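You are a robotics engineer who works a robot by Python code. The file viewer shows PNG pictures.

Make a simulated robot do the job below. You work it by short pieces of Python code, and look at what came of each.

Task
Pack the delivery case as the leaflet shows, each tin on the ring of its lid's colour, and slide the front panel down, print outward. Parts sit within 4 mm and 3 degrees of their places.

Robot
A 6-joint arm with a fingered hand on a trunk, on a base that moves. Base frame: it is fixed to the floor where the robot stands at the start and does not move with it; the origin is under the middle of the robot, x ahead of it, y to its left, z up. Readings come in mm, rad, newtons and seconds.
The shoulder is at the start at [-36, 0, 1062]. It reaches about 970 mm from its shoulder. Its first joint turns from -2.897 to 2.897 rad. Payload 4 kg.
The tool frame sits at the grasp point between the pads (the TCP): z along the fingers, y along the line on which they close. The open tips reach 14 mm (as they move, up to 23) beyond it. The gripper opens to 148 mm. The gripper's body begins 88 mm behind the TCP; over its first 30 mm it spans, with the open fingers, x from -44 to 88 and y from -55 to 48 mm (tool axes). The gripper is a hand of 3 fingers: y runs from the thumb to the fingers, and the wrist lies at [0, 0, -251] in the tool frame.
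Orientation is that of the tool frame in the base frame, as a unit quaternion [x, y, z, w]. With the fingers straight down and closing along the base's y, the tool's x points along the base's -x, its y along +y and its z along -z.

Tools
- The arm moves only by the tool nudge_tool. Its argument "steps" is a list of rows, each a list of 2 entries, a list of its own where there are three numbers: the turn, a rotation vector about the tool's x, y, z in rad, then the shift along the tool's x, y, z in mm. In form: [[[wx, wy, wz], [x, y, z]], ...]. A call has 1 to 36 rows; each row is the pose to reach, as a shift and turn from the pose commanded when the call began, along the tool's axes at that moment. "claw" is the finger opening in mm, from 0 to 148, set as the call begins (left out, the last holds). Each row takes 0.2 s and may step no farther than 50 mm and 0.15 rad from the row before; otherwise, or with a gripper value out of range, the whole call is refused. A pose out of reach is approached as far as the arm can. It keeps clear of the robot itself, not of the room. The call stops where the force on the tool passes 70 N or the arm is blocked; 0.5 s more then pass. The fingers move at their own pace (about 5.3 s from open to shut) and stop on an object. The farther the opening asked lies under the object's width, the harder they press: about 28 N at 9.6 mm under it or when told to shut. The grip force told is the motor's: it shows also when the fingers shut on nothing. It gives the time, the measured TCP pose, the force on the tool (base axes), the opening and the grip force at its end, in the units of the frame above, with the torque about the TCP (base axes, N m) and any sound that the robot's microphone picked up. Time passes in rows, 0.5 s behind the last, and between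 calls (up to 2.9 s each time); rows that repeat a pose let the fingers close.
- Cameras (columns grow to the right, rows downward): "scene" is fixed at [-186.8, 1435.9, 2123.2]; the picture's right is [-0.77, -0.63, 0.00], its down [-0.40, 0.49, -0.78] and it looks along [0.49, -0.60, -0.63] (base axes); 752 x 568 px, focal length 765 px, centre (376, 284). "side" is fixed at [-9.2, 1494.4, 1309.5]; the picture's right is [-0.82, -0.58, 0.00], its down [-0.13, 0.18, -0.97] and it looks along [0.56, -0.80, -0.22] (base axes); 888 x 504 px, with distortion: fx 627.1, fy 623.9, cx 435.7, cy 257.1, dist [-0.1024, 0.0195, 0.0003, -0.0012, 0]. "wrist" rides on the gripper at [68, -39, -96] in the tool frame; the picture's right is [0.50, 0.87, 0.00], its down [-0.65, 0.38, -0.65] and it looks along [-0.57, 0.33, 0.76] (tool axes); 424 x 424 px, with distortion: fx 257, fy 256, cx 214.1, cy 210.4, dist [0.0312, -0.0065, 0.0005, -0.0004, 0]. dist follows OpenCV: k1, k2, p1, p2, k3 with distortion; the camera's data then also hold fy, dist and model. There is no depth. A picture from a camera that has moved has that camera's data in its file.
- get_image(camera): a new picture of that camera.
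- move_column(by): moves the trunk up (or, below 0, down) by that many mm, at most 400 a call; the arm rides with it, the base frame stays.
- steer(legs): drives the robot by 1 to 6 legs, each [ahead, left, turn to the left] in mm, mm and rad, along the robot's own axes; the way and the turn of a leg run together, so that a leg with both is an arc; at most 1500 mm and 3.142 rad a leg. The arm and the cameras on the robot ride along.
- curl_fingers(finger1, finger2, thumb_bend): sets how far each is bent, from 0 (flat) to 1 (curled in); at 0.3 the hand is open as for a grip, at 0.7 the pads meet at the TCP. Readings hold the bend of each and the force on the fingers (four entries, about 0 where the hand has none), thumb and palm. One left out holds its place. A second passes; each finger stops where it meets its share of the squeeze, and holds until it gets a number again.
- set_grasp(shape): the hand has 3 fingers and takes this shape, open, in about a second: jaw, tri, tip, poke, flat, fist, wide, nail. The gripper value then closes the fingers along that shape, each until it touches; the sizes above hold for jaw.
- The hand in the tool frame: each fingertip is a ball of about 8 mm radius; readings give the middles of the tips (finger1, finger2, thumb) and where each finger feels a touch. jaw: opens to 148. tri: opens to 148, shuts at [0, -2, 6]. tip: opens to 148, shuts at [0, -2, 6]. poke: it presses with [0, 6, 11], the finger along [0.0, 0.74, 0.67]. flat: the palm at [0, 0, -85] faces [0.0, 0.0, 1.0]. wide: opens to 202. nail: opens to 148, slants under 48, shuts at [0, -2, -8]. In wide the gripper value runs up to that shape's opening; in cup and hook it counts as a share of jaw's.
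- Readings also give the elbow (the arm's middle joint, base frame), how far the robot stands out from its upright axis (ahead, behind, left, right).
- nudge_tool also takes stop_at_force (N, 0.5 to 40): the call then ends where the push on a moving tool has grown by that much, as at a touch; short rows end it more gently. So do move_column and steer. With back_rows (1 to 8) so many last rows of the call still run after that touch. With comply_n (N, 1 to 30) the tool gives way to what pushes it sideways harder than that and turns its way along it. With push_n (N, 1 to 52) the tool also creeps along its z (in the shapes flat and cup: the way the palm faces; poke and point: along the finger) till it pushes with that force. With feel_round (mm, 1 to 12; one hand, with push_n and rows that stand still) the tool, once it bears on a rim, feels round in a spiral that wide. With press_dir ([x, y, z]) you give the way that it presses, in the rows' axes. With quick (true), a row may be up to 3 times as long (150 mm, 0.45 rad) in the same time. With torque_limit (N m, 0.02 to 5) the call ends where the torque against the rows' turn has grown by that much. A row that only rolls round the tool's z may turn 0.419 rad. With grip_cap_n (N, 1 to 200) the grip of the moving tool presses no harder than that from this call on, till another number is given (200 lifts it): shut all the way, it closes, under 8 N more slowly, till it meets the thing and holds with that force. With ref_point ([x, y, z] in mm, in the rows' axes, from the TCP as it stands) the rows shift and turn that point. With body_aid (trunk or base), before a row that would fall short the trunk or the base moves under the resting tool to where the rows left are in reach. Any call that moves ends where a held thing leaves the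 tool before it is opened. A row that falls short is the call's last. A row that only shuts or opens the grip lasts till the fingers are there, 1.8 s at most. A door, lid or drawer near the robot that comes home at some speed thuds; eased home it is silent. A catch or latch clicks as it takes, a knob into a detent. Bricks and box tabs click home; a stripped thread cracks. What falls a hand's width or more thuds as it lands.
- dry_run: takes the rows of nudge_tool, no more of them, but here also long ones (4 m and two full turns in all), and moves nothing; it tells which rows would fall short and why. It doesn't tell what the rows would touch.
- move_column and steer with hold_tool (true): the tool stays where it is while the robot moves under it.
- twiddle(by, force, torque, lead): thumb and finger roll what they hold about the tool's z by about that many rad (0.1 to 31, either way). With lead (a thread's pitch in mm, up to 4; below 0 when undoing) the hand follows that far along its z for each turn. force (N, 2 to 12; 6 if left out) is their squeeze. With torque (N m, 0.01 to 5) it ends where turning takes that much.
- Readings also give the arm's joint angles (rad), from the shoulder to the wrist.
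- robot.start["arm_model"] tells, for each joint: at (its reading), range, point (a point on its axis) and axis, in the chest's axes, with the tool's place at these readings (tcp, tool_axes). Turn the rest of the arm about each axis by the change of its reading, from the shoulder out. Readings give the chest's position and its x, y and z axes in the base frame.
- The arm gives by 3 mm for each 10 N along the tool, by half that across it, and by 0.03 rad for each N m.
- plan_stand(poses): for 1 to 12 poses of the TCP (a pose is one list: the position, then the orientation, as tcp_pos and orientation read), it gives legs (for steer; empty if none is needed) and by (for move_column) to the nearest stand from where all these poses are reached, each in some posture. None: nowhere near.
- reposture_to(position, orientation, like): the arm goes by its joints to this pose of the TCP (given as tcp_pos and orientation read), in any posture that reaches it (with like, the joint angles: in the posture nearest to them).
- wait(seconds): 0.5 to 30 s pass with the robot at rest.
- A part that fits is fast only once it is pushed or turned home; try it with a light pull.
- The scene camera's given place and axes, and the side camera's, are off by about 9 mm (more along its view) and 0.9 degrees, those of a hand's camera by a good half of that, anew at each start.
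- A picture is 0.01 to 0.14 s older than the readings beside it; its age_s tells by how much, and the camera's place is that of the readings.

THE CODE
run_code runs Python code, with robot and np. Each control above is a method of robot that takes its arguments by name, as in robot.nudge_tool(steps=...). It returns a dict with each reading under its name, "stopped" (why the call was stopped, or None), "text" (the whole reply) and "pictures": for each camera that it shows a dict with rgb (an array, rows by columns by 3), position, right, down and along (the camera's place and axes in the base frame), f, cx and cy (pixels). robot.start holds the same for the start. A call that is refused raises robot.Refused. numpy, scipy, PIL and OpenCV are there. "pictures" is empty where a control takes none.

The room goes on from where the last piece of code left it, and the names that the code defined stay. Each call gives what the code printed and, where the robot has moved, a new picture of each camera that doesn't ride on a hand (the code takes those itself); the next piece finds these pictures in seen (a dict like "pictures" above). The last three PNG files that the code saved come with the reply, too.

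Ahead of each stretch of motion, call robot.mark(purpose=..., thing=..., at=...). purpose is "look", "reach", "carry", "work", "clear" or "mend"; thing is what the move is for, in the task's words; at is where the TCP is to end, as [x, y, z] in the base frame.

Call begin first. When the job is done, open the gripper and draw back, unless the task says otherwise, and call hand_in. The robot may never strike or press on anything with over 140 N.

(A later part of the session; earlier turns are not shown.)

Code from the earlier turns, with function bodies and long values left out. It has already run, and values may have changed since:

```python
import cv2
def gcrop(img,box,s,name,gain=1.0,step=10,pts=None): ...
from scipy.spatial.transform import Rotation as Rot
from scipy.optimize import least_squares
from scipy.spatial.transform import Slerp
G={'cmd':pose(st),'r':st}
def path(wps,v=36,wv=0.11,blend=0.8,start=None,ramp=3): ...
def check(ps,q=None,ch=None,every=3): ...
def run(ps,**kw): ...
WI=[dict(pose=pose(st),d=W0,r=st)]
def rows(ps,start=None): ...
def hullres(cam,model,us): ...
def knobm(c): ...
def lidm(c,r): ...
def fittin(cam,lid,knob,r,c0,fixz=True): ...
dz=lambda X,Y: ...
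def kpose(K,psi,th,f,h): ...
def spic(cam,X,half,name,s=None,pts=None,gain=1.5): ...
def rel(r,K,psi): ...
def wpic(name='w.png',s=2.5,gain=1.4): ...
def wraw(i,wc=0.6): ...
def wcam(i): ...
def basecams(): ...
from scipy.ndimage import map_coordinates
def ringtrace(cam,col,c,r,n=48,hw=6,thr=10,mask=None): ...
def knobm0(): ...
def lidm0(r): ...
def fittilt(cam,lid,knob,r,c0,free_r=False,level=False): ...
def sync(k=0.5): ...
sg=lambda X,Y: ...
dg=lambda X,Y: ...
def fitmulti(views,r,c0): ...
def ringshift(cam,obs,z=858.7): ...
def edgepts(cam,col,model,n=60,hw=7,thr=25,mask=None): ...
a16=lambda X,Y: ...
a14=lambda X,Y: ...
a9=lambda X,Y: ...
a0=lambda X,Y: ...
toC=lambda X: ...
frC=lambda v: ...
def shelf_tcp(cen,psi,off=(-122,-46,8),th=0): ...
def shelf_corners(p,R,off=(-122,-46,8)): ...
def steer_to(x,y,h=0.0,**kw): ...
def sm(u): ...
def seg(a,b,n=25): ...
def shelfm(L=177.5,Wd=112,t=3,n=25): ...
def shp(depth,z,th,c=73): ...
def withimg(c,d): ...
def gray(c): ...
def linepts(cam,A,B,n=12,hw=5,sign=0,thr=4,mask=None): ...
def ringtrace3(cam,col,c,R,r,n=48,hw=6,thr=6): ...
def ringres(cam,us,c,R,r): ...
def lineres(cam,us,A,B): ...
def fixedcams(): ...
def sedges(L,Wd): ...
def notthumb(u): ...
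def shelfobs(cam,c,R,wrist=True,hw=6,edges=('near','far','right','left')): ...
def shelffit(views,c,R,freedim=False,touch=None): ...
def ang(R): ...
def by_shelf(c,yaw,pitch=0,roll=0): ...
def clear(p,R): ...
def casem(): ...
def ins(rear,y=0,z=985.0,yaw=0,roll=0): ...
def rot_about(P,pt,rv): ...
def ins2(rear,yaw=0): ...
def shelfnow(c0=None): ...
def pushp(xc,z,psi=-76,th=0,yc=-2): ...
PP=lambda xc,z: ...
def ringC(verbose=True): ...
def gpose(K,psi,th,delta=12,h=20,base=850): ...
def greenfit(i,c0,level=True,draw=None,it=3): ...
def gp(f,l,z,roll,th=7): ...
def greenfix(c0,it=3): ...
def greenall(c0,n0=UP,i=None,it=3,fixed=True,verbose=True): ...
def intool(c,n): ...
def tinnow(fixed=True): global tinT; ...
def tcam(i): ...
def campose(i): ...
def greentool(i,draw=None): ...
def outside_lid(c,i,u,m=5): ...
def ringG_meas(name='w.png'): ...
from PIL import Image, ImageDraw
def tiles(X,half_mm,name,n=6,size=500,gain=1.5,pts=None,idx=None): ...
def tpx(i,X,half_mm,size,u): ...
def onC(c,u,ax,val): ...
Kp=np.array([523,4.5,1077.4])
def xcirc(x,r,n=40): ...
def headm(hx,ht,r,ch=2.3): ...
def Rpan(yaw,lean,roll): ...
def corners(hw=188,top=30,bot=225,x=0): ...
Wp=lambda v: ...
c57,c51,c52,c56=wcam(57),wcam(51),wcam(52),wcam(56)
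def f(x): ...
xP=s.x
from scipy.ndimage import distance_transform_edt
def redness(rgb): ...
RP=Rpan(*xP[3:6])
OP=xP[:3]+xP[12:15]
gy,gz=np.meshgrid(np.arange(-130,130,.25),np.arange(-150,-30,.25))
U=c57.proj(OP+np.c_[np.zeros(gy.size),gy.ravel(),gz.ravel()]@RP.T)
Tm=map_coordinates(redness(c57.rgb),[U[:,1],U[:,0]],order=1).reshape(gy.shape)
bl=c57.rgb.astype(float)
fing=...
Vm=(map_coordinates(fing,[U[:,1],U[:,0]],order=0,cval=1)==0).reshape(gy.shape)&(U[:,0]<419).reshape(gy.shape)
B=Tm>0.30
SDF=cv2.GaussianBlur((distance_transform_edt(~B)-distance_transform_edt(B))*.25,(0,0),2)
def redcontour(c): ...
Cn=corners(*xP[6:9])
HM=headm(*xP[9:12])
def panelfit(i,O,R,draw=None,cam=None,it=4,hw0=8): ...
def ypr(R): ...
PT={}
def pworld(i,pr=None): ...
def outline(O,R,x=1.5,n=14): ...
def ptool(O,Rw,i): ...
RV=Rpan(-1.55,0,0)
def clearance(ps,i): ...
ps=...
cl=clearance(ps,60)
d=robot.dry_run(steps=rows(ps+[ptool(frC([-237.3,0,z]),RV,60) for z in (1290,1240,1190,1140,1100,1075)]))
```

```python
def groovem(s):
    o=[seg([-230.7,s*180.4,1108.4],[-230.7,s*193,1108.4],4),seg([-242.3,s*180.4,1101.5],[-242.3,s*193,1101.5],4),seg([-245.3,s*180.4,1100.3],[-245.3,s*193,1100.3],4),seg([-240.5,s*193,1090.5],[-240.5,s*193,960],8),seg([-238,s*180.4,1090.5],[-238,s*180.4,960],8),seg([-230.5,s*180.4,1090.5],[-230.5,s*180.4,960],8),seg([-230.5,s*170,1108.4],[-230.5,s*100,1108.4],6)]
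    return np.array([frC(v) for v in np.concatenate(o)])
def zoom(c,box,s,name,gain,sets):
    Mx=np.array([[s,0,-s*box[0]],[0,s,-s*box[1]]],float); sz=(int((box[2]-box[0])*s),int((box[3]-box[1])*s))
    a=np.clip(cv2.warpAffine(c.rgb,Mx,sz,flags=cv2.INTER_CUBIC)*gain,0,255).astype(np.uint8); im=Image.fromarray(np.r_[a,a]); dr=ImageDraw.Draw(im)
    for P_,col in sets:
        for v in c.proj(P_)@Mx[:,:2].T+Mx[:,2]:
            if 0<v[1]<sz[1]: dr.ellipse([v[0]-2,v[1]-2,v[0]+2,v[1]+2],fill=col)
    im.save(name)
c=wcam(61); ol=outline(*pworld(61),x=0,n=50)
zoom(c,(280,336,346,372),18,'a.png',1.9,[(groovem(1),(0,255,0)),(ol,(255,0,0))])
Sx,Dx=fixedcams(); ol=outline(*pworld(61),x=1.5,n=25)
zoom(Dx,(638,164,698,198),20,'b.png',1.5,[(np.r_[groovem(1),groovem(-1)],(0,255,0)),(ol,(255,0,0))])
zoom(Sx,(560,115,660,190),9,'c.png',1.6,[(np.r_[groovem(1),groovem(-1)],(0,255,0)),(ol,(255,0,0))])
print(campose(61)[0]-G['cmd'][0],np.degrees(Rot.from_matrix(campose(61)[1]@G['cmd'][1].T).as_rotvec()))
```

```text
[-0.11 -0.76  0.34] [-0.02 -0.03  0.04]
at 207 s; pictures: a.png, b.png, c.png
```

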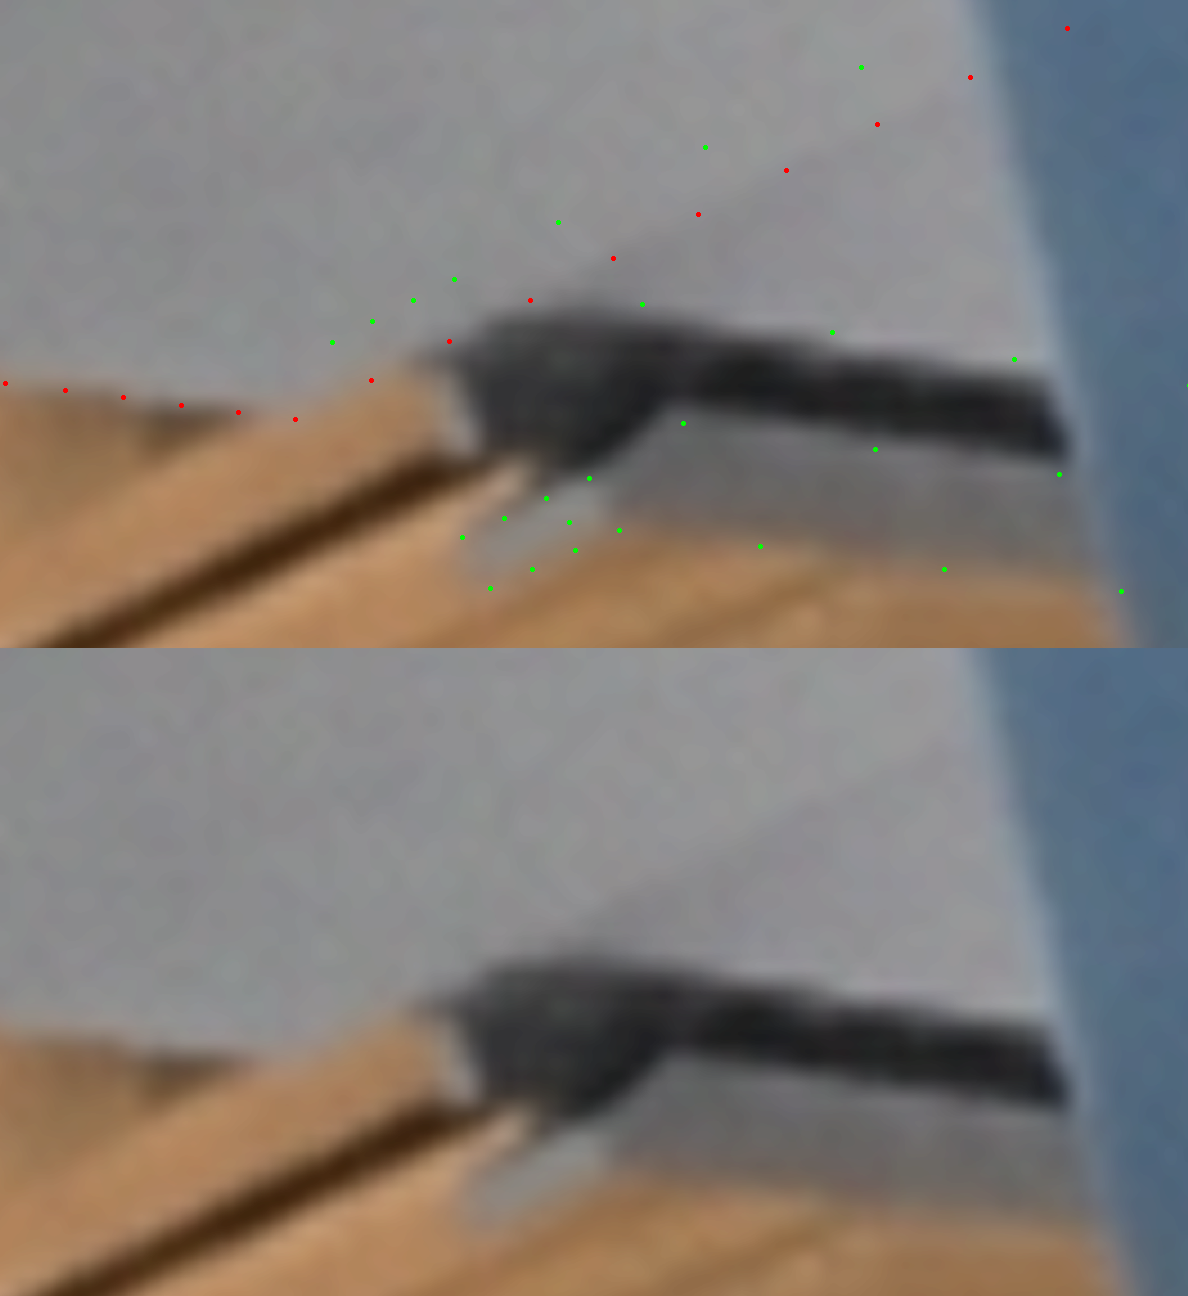

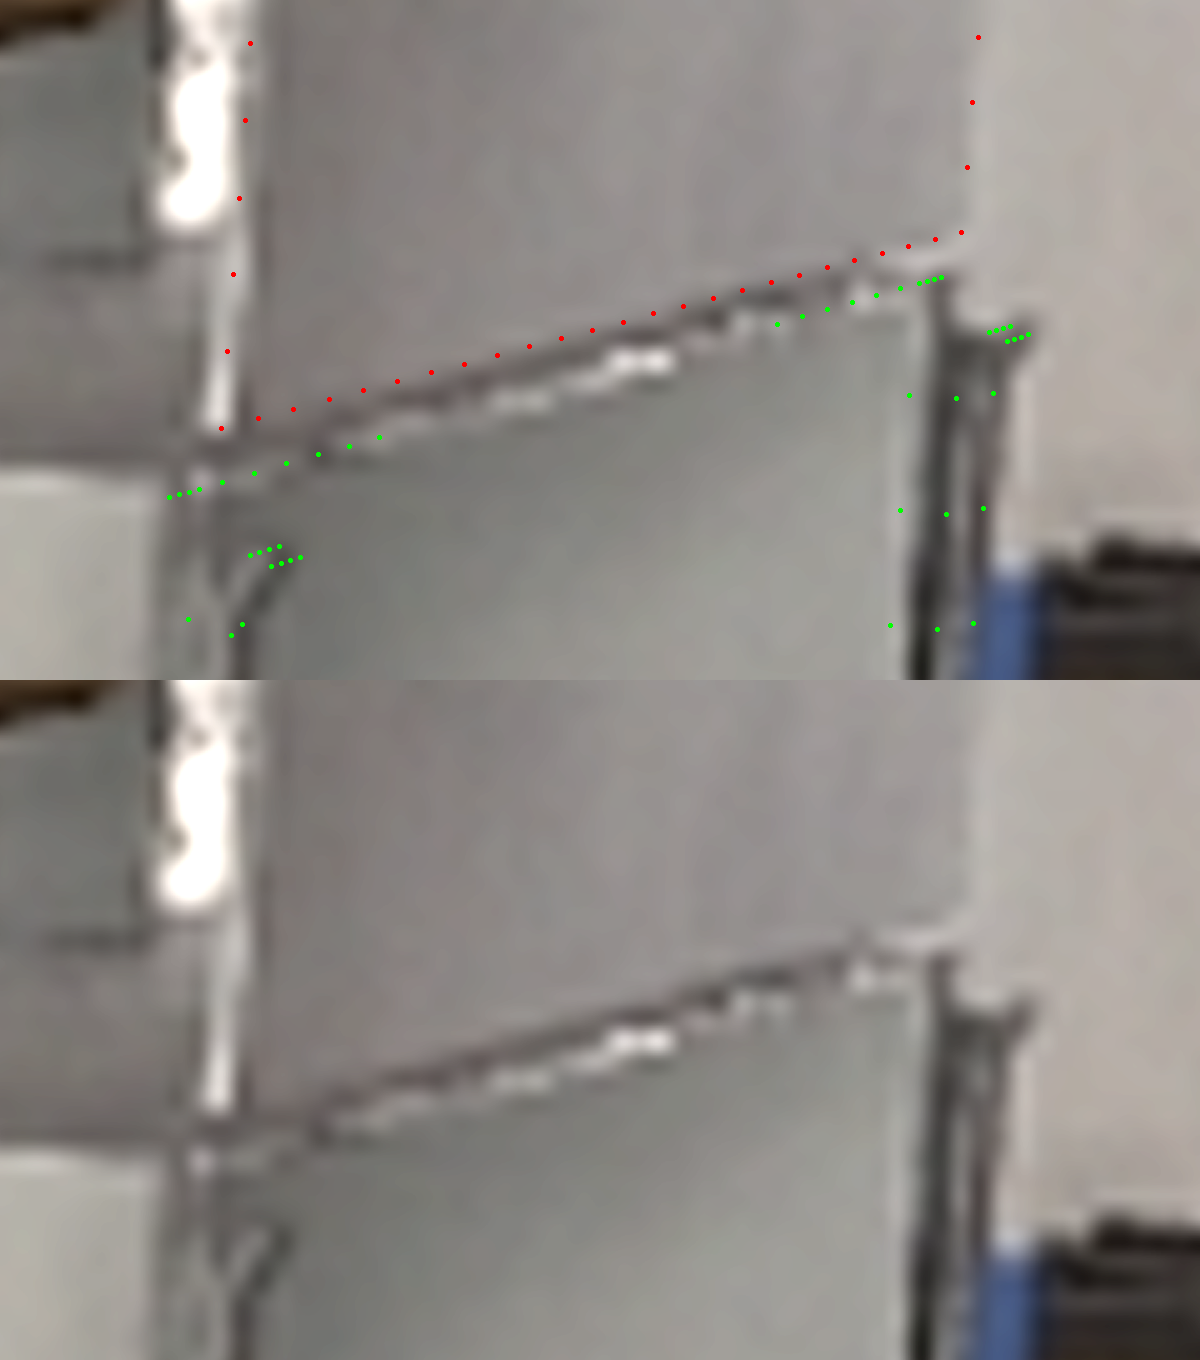

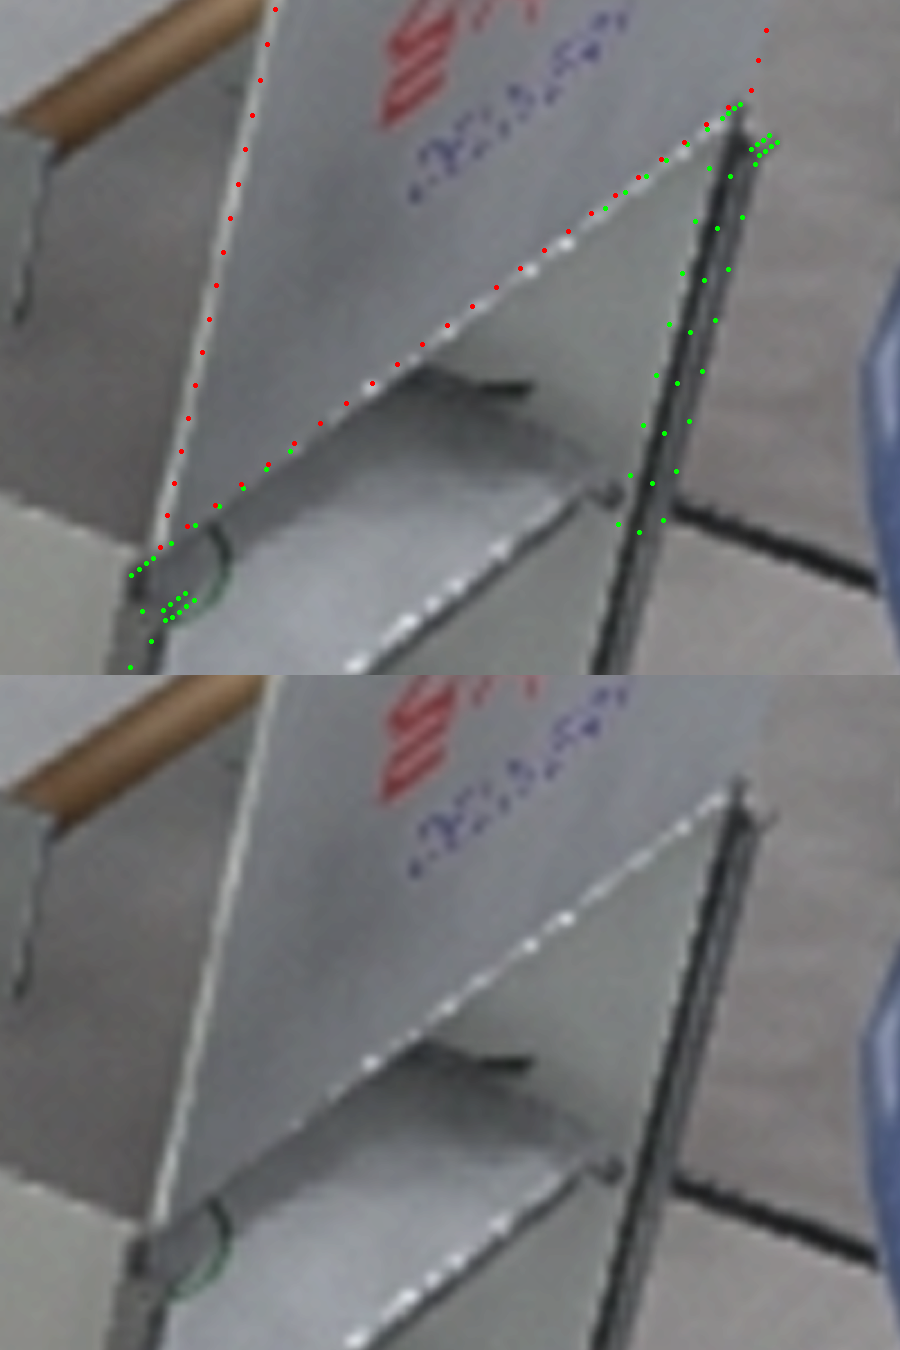

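```python
for u in [(450,372),(478,448),(425,378),(450,455)]: print(onC(c,np.array(u)/18+[280,336],2,1098.5))
dcmd=np.array([0.1,0.6,-0.2])   # measured-to-commanded offset
pt=lambda x,y,z:ptool(frC([x,y,z])+dcmd,RV,61)
robot.mark(purpose='work',thing='front panel',at=[float(v) for v in pt(-235.8,0,1079.2)[0]])
ps=path([pt(-237,0,1330),pt(-236.6,0,1318),pt(-236,0,1305),pt(-235.9,0,1292)],v=4.5,ramp=2,blend=0.4)
r=run(ps,stop_at_force=3)
def pnow():
    wpic('w.png'); i=len(WI)-1; PT[i]=panelfit(i,*PT[max(PT)],None,hw0=5); O,Rw=pworld(i); print(PT[i][0],toC(O),ypr(Rw),{k:toC(O+Rw@v) for k,v in Cn.items()}); return i
i=pnow(); c=wcam(i); zoom(c,(280,336,346,372),14,'a.png',1.9,[(groovem(1),(0,255,0)),(outline(*pworld(i),x=0,n=50),(255,0,0))])
spic('side',frC([-237,0,1100]),40,'s1.png'); spic('scene',frC([-237,0,1100]),50,'s2.png')
```

```text
[-231.89  192.29 1098.5 ]
[-236.82  191.89 1098.5 ]
[-231.53  194.73 1098.5 ]
[-236.47  194.6  1098.5 ]
t: 208.2
tcp_pos: [458.6, -396.5, 1333.7]
orientation: [-0.508, 0.531, -0.48, 0.479]
wrist_force: [-0.2, -0.3, -1.2]
wrist_torque: [-0.02, -0.01, -0.01]
finger_gap: 9.8
finger_force: 20.4
shape: jaw
bend: [0.68, 0.68, 0.67]
finger forces: [24.3, 22.5, 0.1, 0.0, 21.4, 0.1]
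fingertips: [[10.3, 7.0, 4.7], [-9.9, 7.5, 4.6], [0.3, -10.1, 3.8]]
touch: [[6.0, 5.7, 6.0], [-6.4, 5.3, 5.6], [-0.6, -8.8, 2.6]]
joint angles: [1.162, 0.494, 0.0, 1.114, 1.686, 1.175, 1.511]
elbow: [75.3, -67.6, 1354.1]
joints allow a turn about the tool's z of: [1.396, -4.538]
trunk travel left (down, up): [-214.0, 103.0]
robot x, y, heading: [-19.1, 125.6, -0.033]
stands out: [507.0, 305.0, 357.0, 607.0]
chest position: [-83.1, 129.8, 1067.7]
chest axes: [[0.9844, -0.0287, -0.1736], [0.0291, 0.9996, 0.0001], [0.1735, -0.0052, 0.9848]]
stopped in row 4: the force on the tool changed by as much as was asked; the commanded pose now lies on the row's line, as far along as the tool got
t 208.2 stop stopped in row 4: the force on the tool changed by as much as was asked; the commanded pose now lies on the row's line, as far along as the tool got | tcp [ 458.6 -396.5 1333.7] err [0. 0. 0.] [0. 0. 0.]
  F [-0.2, -0.3, -1.2] T [-0.02, -0.01, -0.01] gap 9.8 grip 20.4 ff [24.3, 22.5, 0.1, 0.0, 21.4, 0.1] bend [0.68, 0.68, 0.67]
  tips [[10.3, 7.0, 4.7], [-9.9, 7.5, 4.6], [0.3, -10.1, 3.8]] q [1.162, 0.494, 0.0, 1.114, 1.686, 1.175, 1.511] base [-19.1, 125.6, -0.033]
   {'touch': [[6.0, 5.7, 6.0], [-6.4, 5.3, 5.6], [-0.6, -8.8, 2.6]], "joints allow a turn about the tool's z of": [1.396, -4.538], 'stopped in row 4': "the force on the tool changed by as much as was asked; the commanded pose now lies on the row's line, as far along as the tool got"}
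wrist pic 62
fit [35, 32, 12] 39 270 med 0.09
[-0.58  1.56 14.23] [-236.95    1.34 1331.16] [-1.31 -0.44 -0.01] {'TL': array([-237.97,  190.29, 1360.49]), 'TR': array([-236.39, -187.6 , 1360.55]), 'BL': array([-236.06,  190.26, 1110.43]), 'BR': array([-234.48, -187.63, 1110.49])}
s1.png side box (629, 146) s 12
s2.png scene box (562, 105) s 10
at 208 s; pictures: scene, side, a.png, s1.png, s2.png
```

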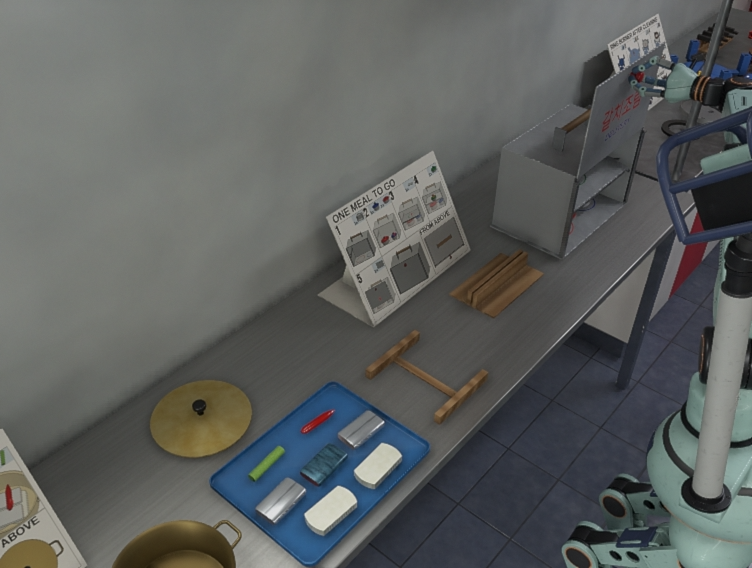

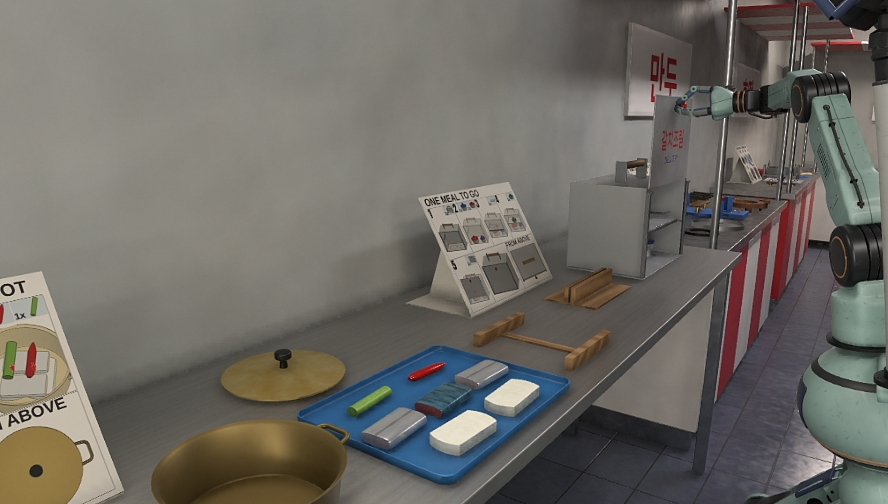

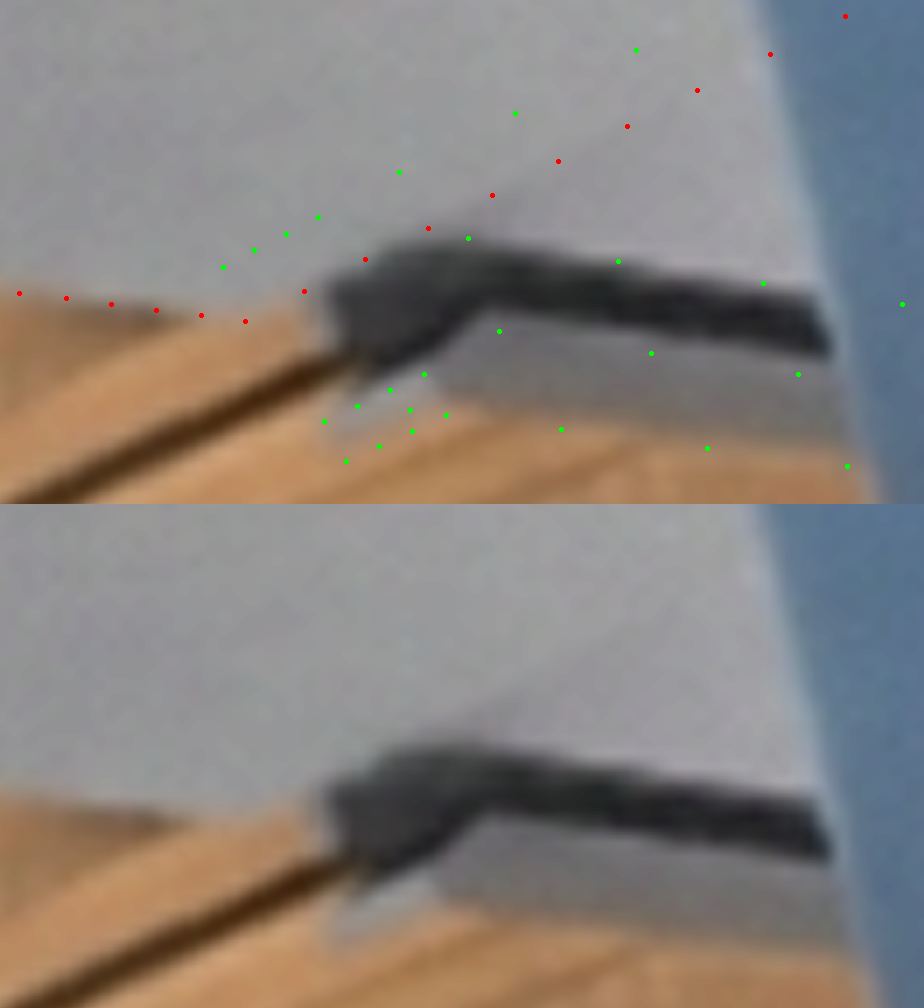

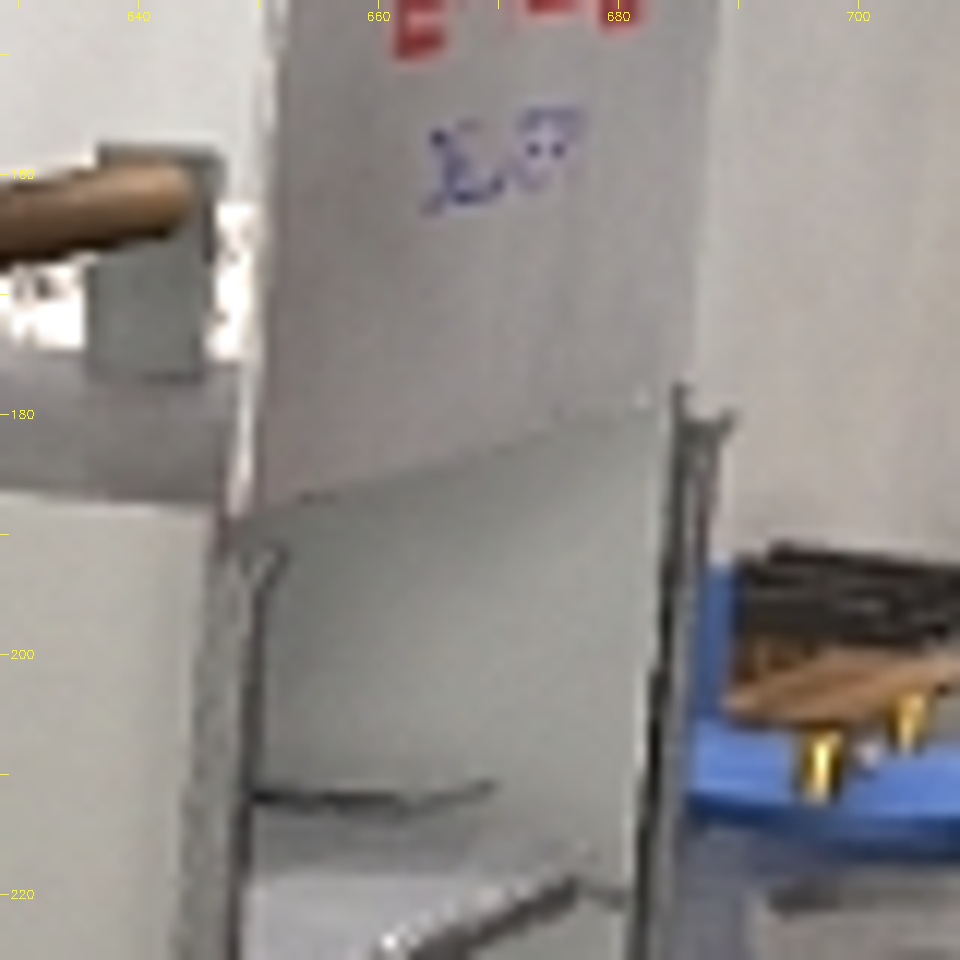

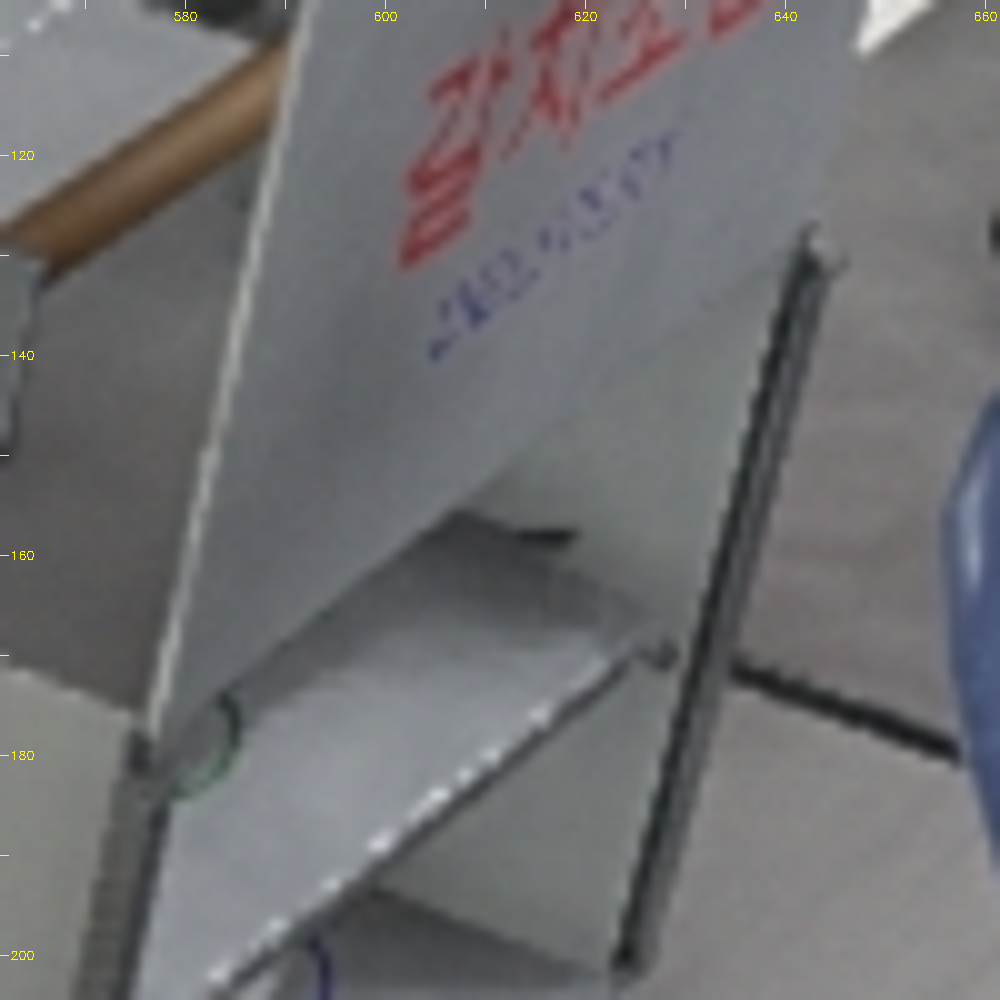

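```python
def cmd_on(ps,start,z):
    pp_=[start]+ps
    for (a,A),(b,B_) in zip(pp_,pp_[1:]):
        if a[2]>=z>=b[2]:
            t=(a[2]-z)/(a[2]-b[2]); return (a+(b-a)*t,Slerp([0,1],Rot.from_matrix([A,B_]))(t).as_matrix())
G['cmd']=cmd_on(ps,WI[61]['cmd'],1333.4); print(G['cmd'][0],pt(-237,0,1331)[0])
r=run([pt(-237.6,-0.2,1333.8),pt(-240,-0.4,1333.8)])
st0=G['cmd']; ps=path([pt(-240,-0.4,1327),pt(-238.3,-0.4,1320),pt(-237.6,-0.4,1308),pt(-237.2,-0.4,1292)],v=4.5,ramp=2,blend=0.3)
r=run(ps,stop_at_force=3.5)
if r['stopped']: G['cmd']=cmd_on(ps,st0,r['tcp_pos'][2]) or G['cmd']
i=pnow(); c=wcam(i); zoom(c,(280,336,346,372),14,'a.png',1.9,[(groovem(1),(0,255,0)),(outline(*pworld(i),x=0,n=50),(255,0,0))])
spic('side',frC([-237,0,1100]),40,'s1.png'); spic('scene',frC([-237,0,1100]),50,'s2.png')
```

```text
[ 458.2  -397.07 1333.4 ] [ 458.29 -396.97 1333.58]
t 209.0 stop None | tcp [ 455.1 -396.3 1336.3] err [-0.18  0.99 -0.08] [-0.    0.05 -0.1 ]
  F [-0.5, -1.0, -3.8] T [-0.01, 0.07, 0.01] gap 9.9 grip 19.9 ff [24.5, 23.6, 0.0, 0.0, 19.8, 0.0] bend [0.68, 0.68, 0.67]
  tips [[9.1, 7.4, 5.5], [-9.9, 7.5, 4.6], [0.3, -10.1, 3.8]] q [1.168, 0.489, 0.0, 1.11, 1.676, 1.171, 1.52] base [-19.1, 125.6, -0.033]
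   {'touch': [[6.2, 5.4, 5.8], [-7.1, 5.3, 5.0], [-1.0, -9.0, 2.2]], "joints allow a turn about the tool's z of": [1.396, -4.538]}
t 211.7 stop None | tcp [ 458.2 -396.3 1296.5] err [0.12 1.07 1.92] [-0.    0.05 -0.1 ]
  F [0.0, -0.2, -2.9] T [0.01, 0.05, -0.02] gap 10.5 grip 19.4 ff [24.7, 23.1, 0.1, 0.0, 21.5, 0.0] bend [0.68, 0.68, 0.67]
  tips [[9.8, 7.2, 4.9], [-9.9, 7.5, 4.6], [0.3, -10.1, 3.8]] q [1.15, 0.497, 0.0, 1.211, 1.724, 1.169, 1.401] base [-19.1, 125.6, -0.033]
   {'touch': [[5.8, 5.4, 5.0], [-7.1, 5.5, 5.6], [-0.1, -8.4, 3.2]], "joints allow a turn about the tool's z of": [1.571, -4.363]}
wrist pic 63
fit [36, 35, 13] 38 284 med 0.08
[-0.54  1.56 14.12] [-237.23   -0.01 1292.64] [-1.69  0.18 -0.12] {'TL': array([-236.69,  188.99, 1321.61]), 'TR': array([-237.6, -188.9, 1322.4]), 'BL': array([-237.48,  188.47, 1071.55]), 'BR': array([-238.38, -189.42, 1072.34])}
s1.png side box (629, 146) s 12
s2.png scene box (562, 105) s 10
at 212 s; pictures: scene, side, a.png, s1.png, s2.png
```

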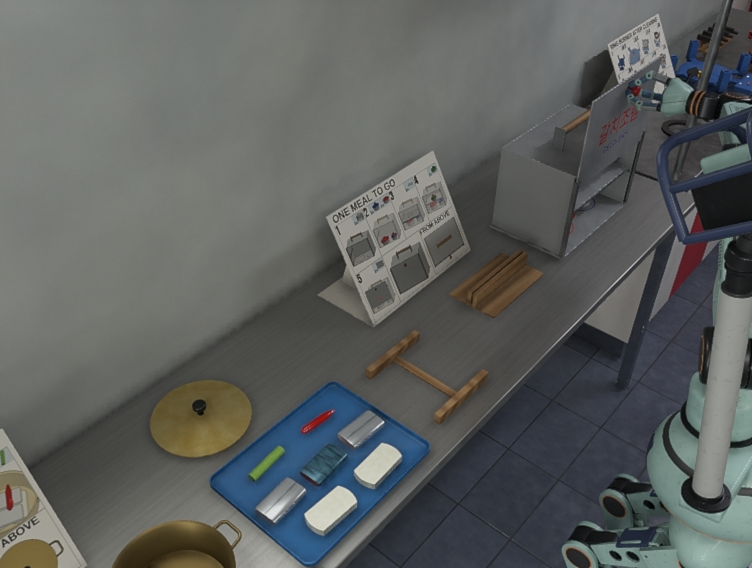

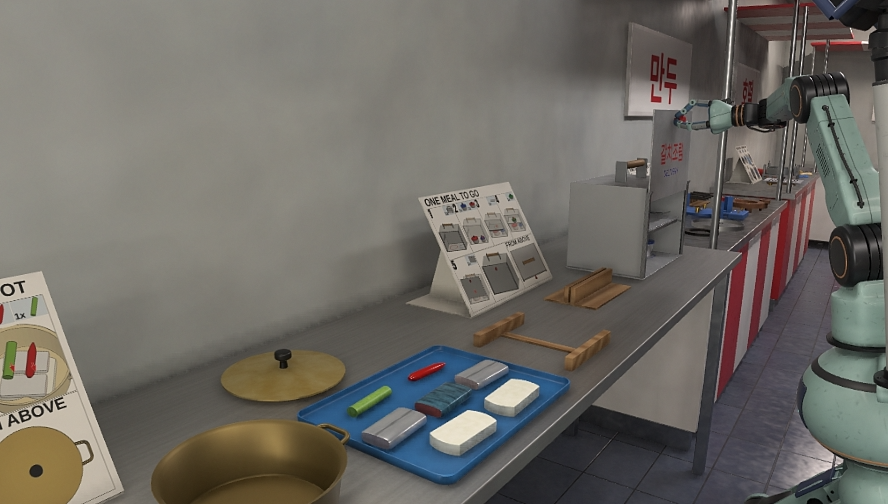

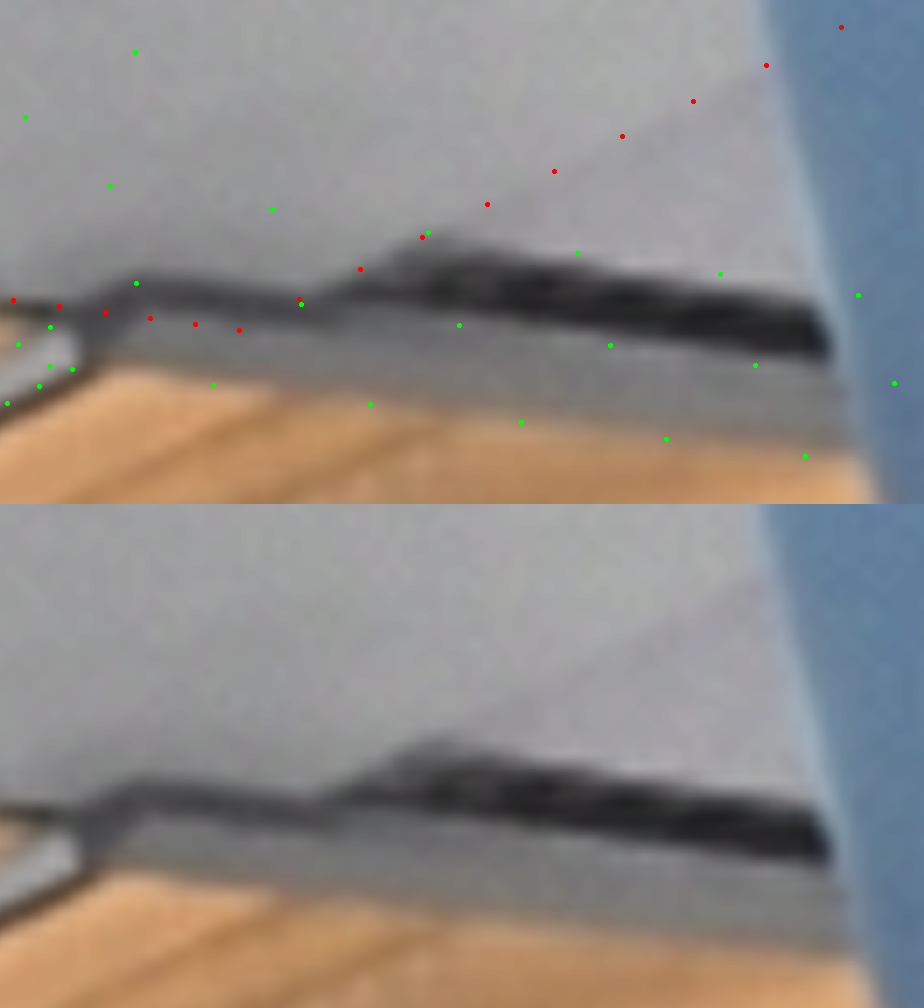

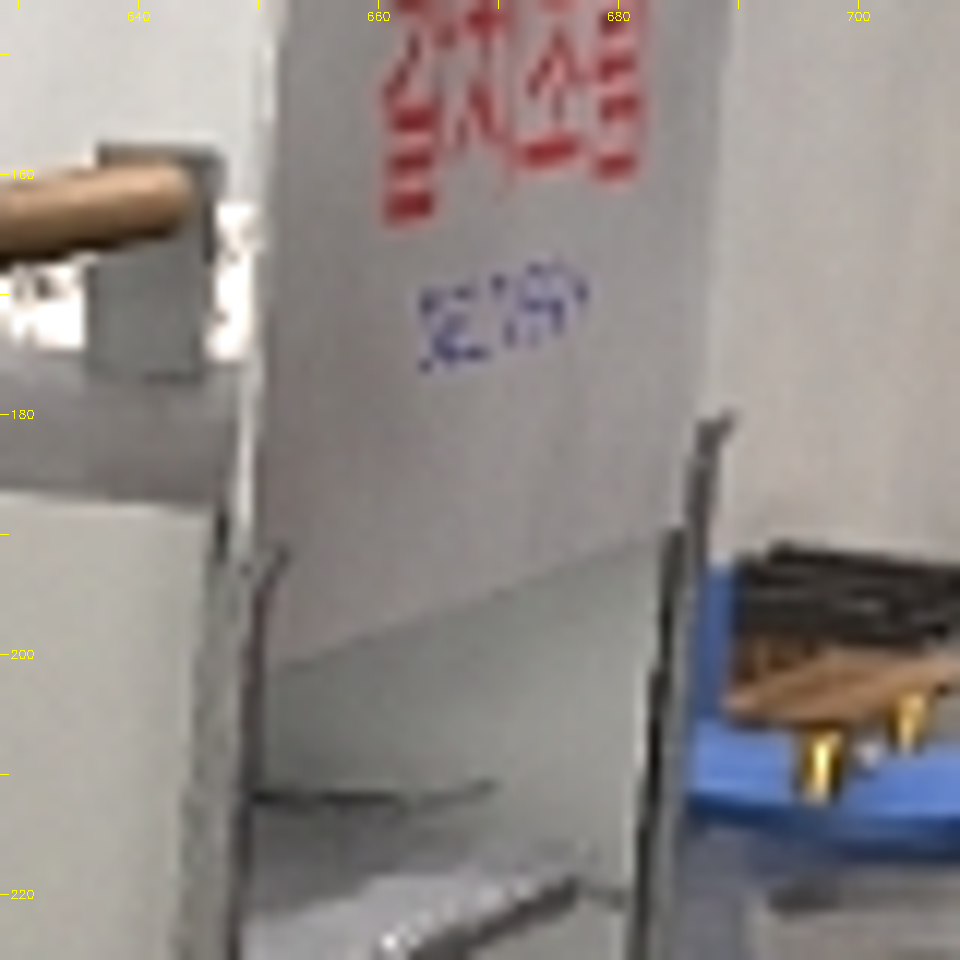

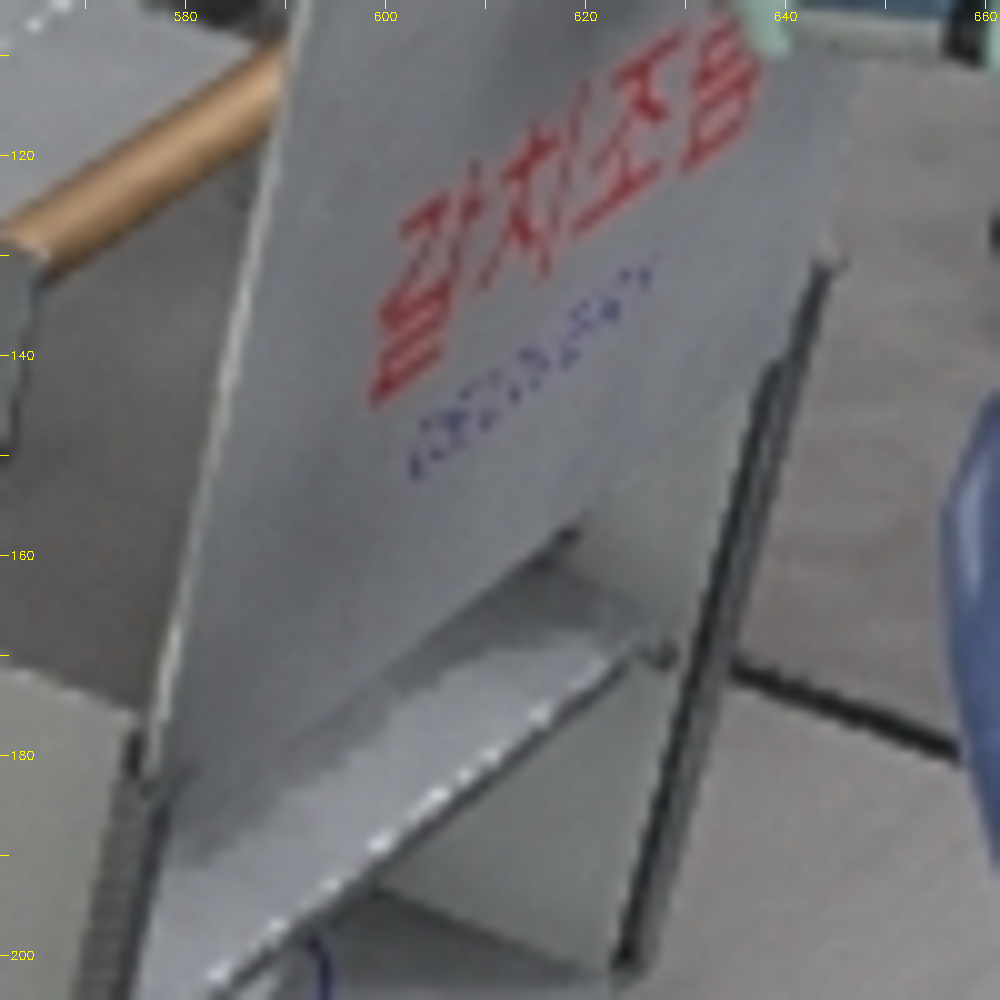

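```python
r=run(path([pt(-237.0,-0.4,1092)],v=15,ramp=3))
if not r['stopped'] and r['wrist_force'][2]<1:
    st0=G['cmd']; ps=path([pt(-237.0,-0.4,1075)],v=3,ramp=1); r=run(ps,stop_at_force=4)
    if r['stopped']: G['cmd']=cmd_on(ps,st0,r['tcp_pos'][2]) or G['cmd']
i=pnow(); c=wcam(i)
spic('side',frC([-237,0,990]),62,'s1.png'); spic('scene',frC([-237,0,990]),72,'s2.png')
```

```text
t 215.4 stop None | tcp [ 458.5 -397.6 1095.5] err [ 0.22 -0.23  0.92] [-0.    0.05 -0.1 ]
  F [-1.4, 0.8, -2.9] T [0.05, 0.03, 0.0] gap 10.4 grip 19.7 ff [23.6, 23.4, 0.0, 0.1, 22.7, 0.0] bend [0.68, 0.68, 0.68]
  tips [[9.7, 7.2, 4.7], [-10.4, 7.5, 4.5], [0.3, -10.1, 3.8]] q [1.094, 0.688, 0.0, 1.475, 1.923, 1.234, 0.915] base [-19.1, 125.6, -0.033]
   {'touch': [[5.9, 4.6, 4.8], [-6.7, 5.4, 5.4], [-0.6, -9.3, 4.3]], "joints allow a turn about the tool's z of": [2.094, -3.84]}
t: 217.5
tcp_pos: [458.5, -396.3, 1081.8]
orientation: [-0.509, 0.534, -0.48, 0.475]
wrist_force: [-1.4, 0.7, -2.8]
wrist_torque: [-0.01, -0.02, -0.01]
finger_gap: 10.4
finger_force: 19.3
shape: jaw
bend: [0.69, 0.68, 0.67]
finger forces: [23.1, 22.6, 0.0, 0.1, 25.1, 0.1]
fingertips: [[9.7, 7.2, 4.7], [-10.2, 6.9, 5.1], [0.3, -10.1, 3.8]]
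touch: [[5.7, 4.7, 4.7], [-7.3, 4.8, 5.0], [-1.2, -9.4, 5.0]]
joint angles: [1.091, 0.707, 0.0, 1.484, 1.936, 1.241, 0.887]
elbow: [108.2, -119.1, 1294.9]
joints allow a turn about the tool's z of: [2.094, -3.84]
trunk travel left (down, up): [-214.0, 103.0]
robot x, y, heading: [-19.1, 125.6, -0.033]
stands out: [508.0, 305.0, 357.0, 606.0]
chest position: [-83.1, 129.8, 1067.7]
chest axes: [[0.9844, -0.0287, -0.1737], [0.0291, 0.9996, 0.0001], [0.1736, -0.0052, 0.9848]]
stopped in row 7: the force on the tool changed by as much as was asked; the commanded pose now lies on the row's line, as far along as the tool got
t 217.5 stop stopped in row 7: the force on the tool changed by as much as was asked; the commanded pose now lies on the row's line, as far along as the tool got | tcp [ 458.5 -396.3 1081.8] err [0. 0. 0.] [0. 0. 0.]
  F [-1.4, 0.7, -2.8] T [-0.01, -0.02, -0.01] gap 10.4 grip 19.3 ff [23.1, 22.6, 0.0, 0.1, 25.1, 0.1] bend [0.69, 0.68, 0.67]
  tips [[9.7, 7.2, 4.7], [-10.2, 6.9, 5.1], [0.3, -10.1, 3.8]] q [1.091, 0.707, 0.0, 1.484, 1.936, 1.241, 0.887] base [-19.1, 125.6, -0.033]
   {'touch': [[5.7, 4.7, 4.7], [-7.3, 4.8, 5.0], [-1.2, -9.4, 5.0]], "joints allow a turn about the tool's z of": [2.094, -3.84], 'stopped in row 7': "the force on the tool changed by as much as was asked; the commanded pose now lies on the row's line, as far along as the tool got"}
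wrist pic 64
fit [35, 39, 13] 39 269 med 0.09
[-0.59  1.38 14.04] [-236.81    0.69 1079.87] [-1.85  0.44 -0.05] {'TL': array([-235.59,  189.66, 1109.06]), 'TR': array([-237.58, -188.23, 1109.4 ]), 'BL': array([-237.53,  189.45,  859.  ]), 'BR': array([-239.52, -188.44,  859.34])}
s1.png side box (604, 160) s 8
s2.png scene box (532, 117) s 6
at 217 s; pictures: scene, side, w.png, s1.png, s2.png
```

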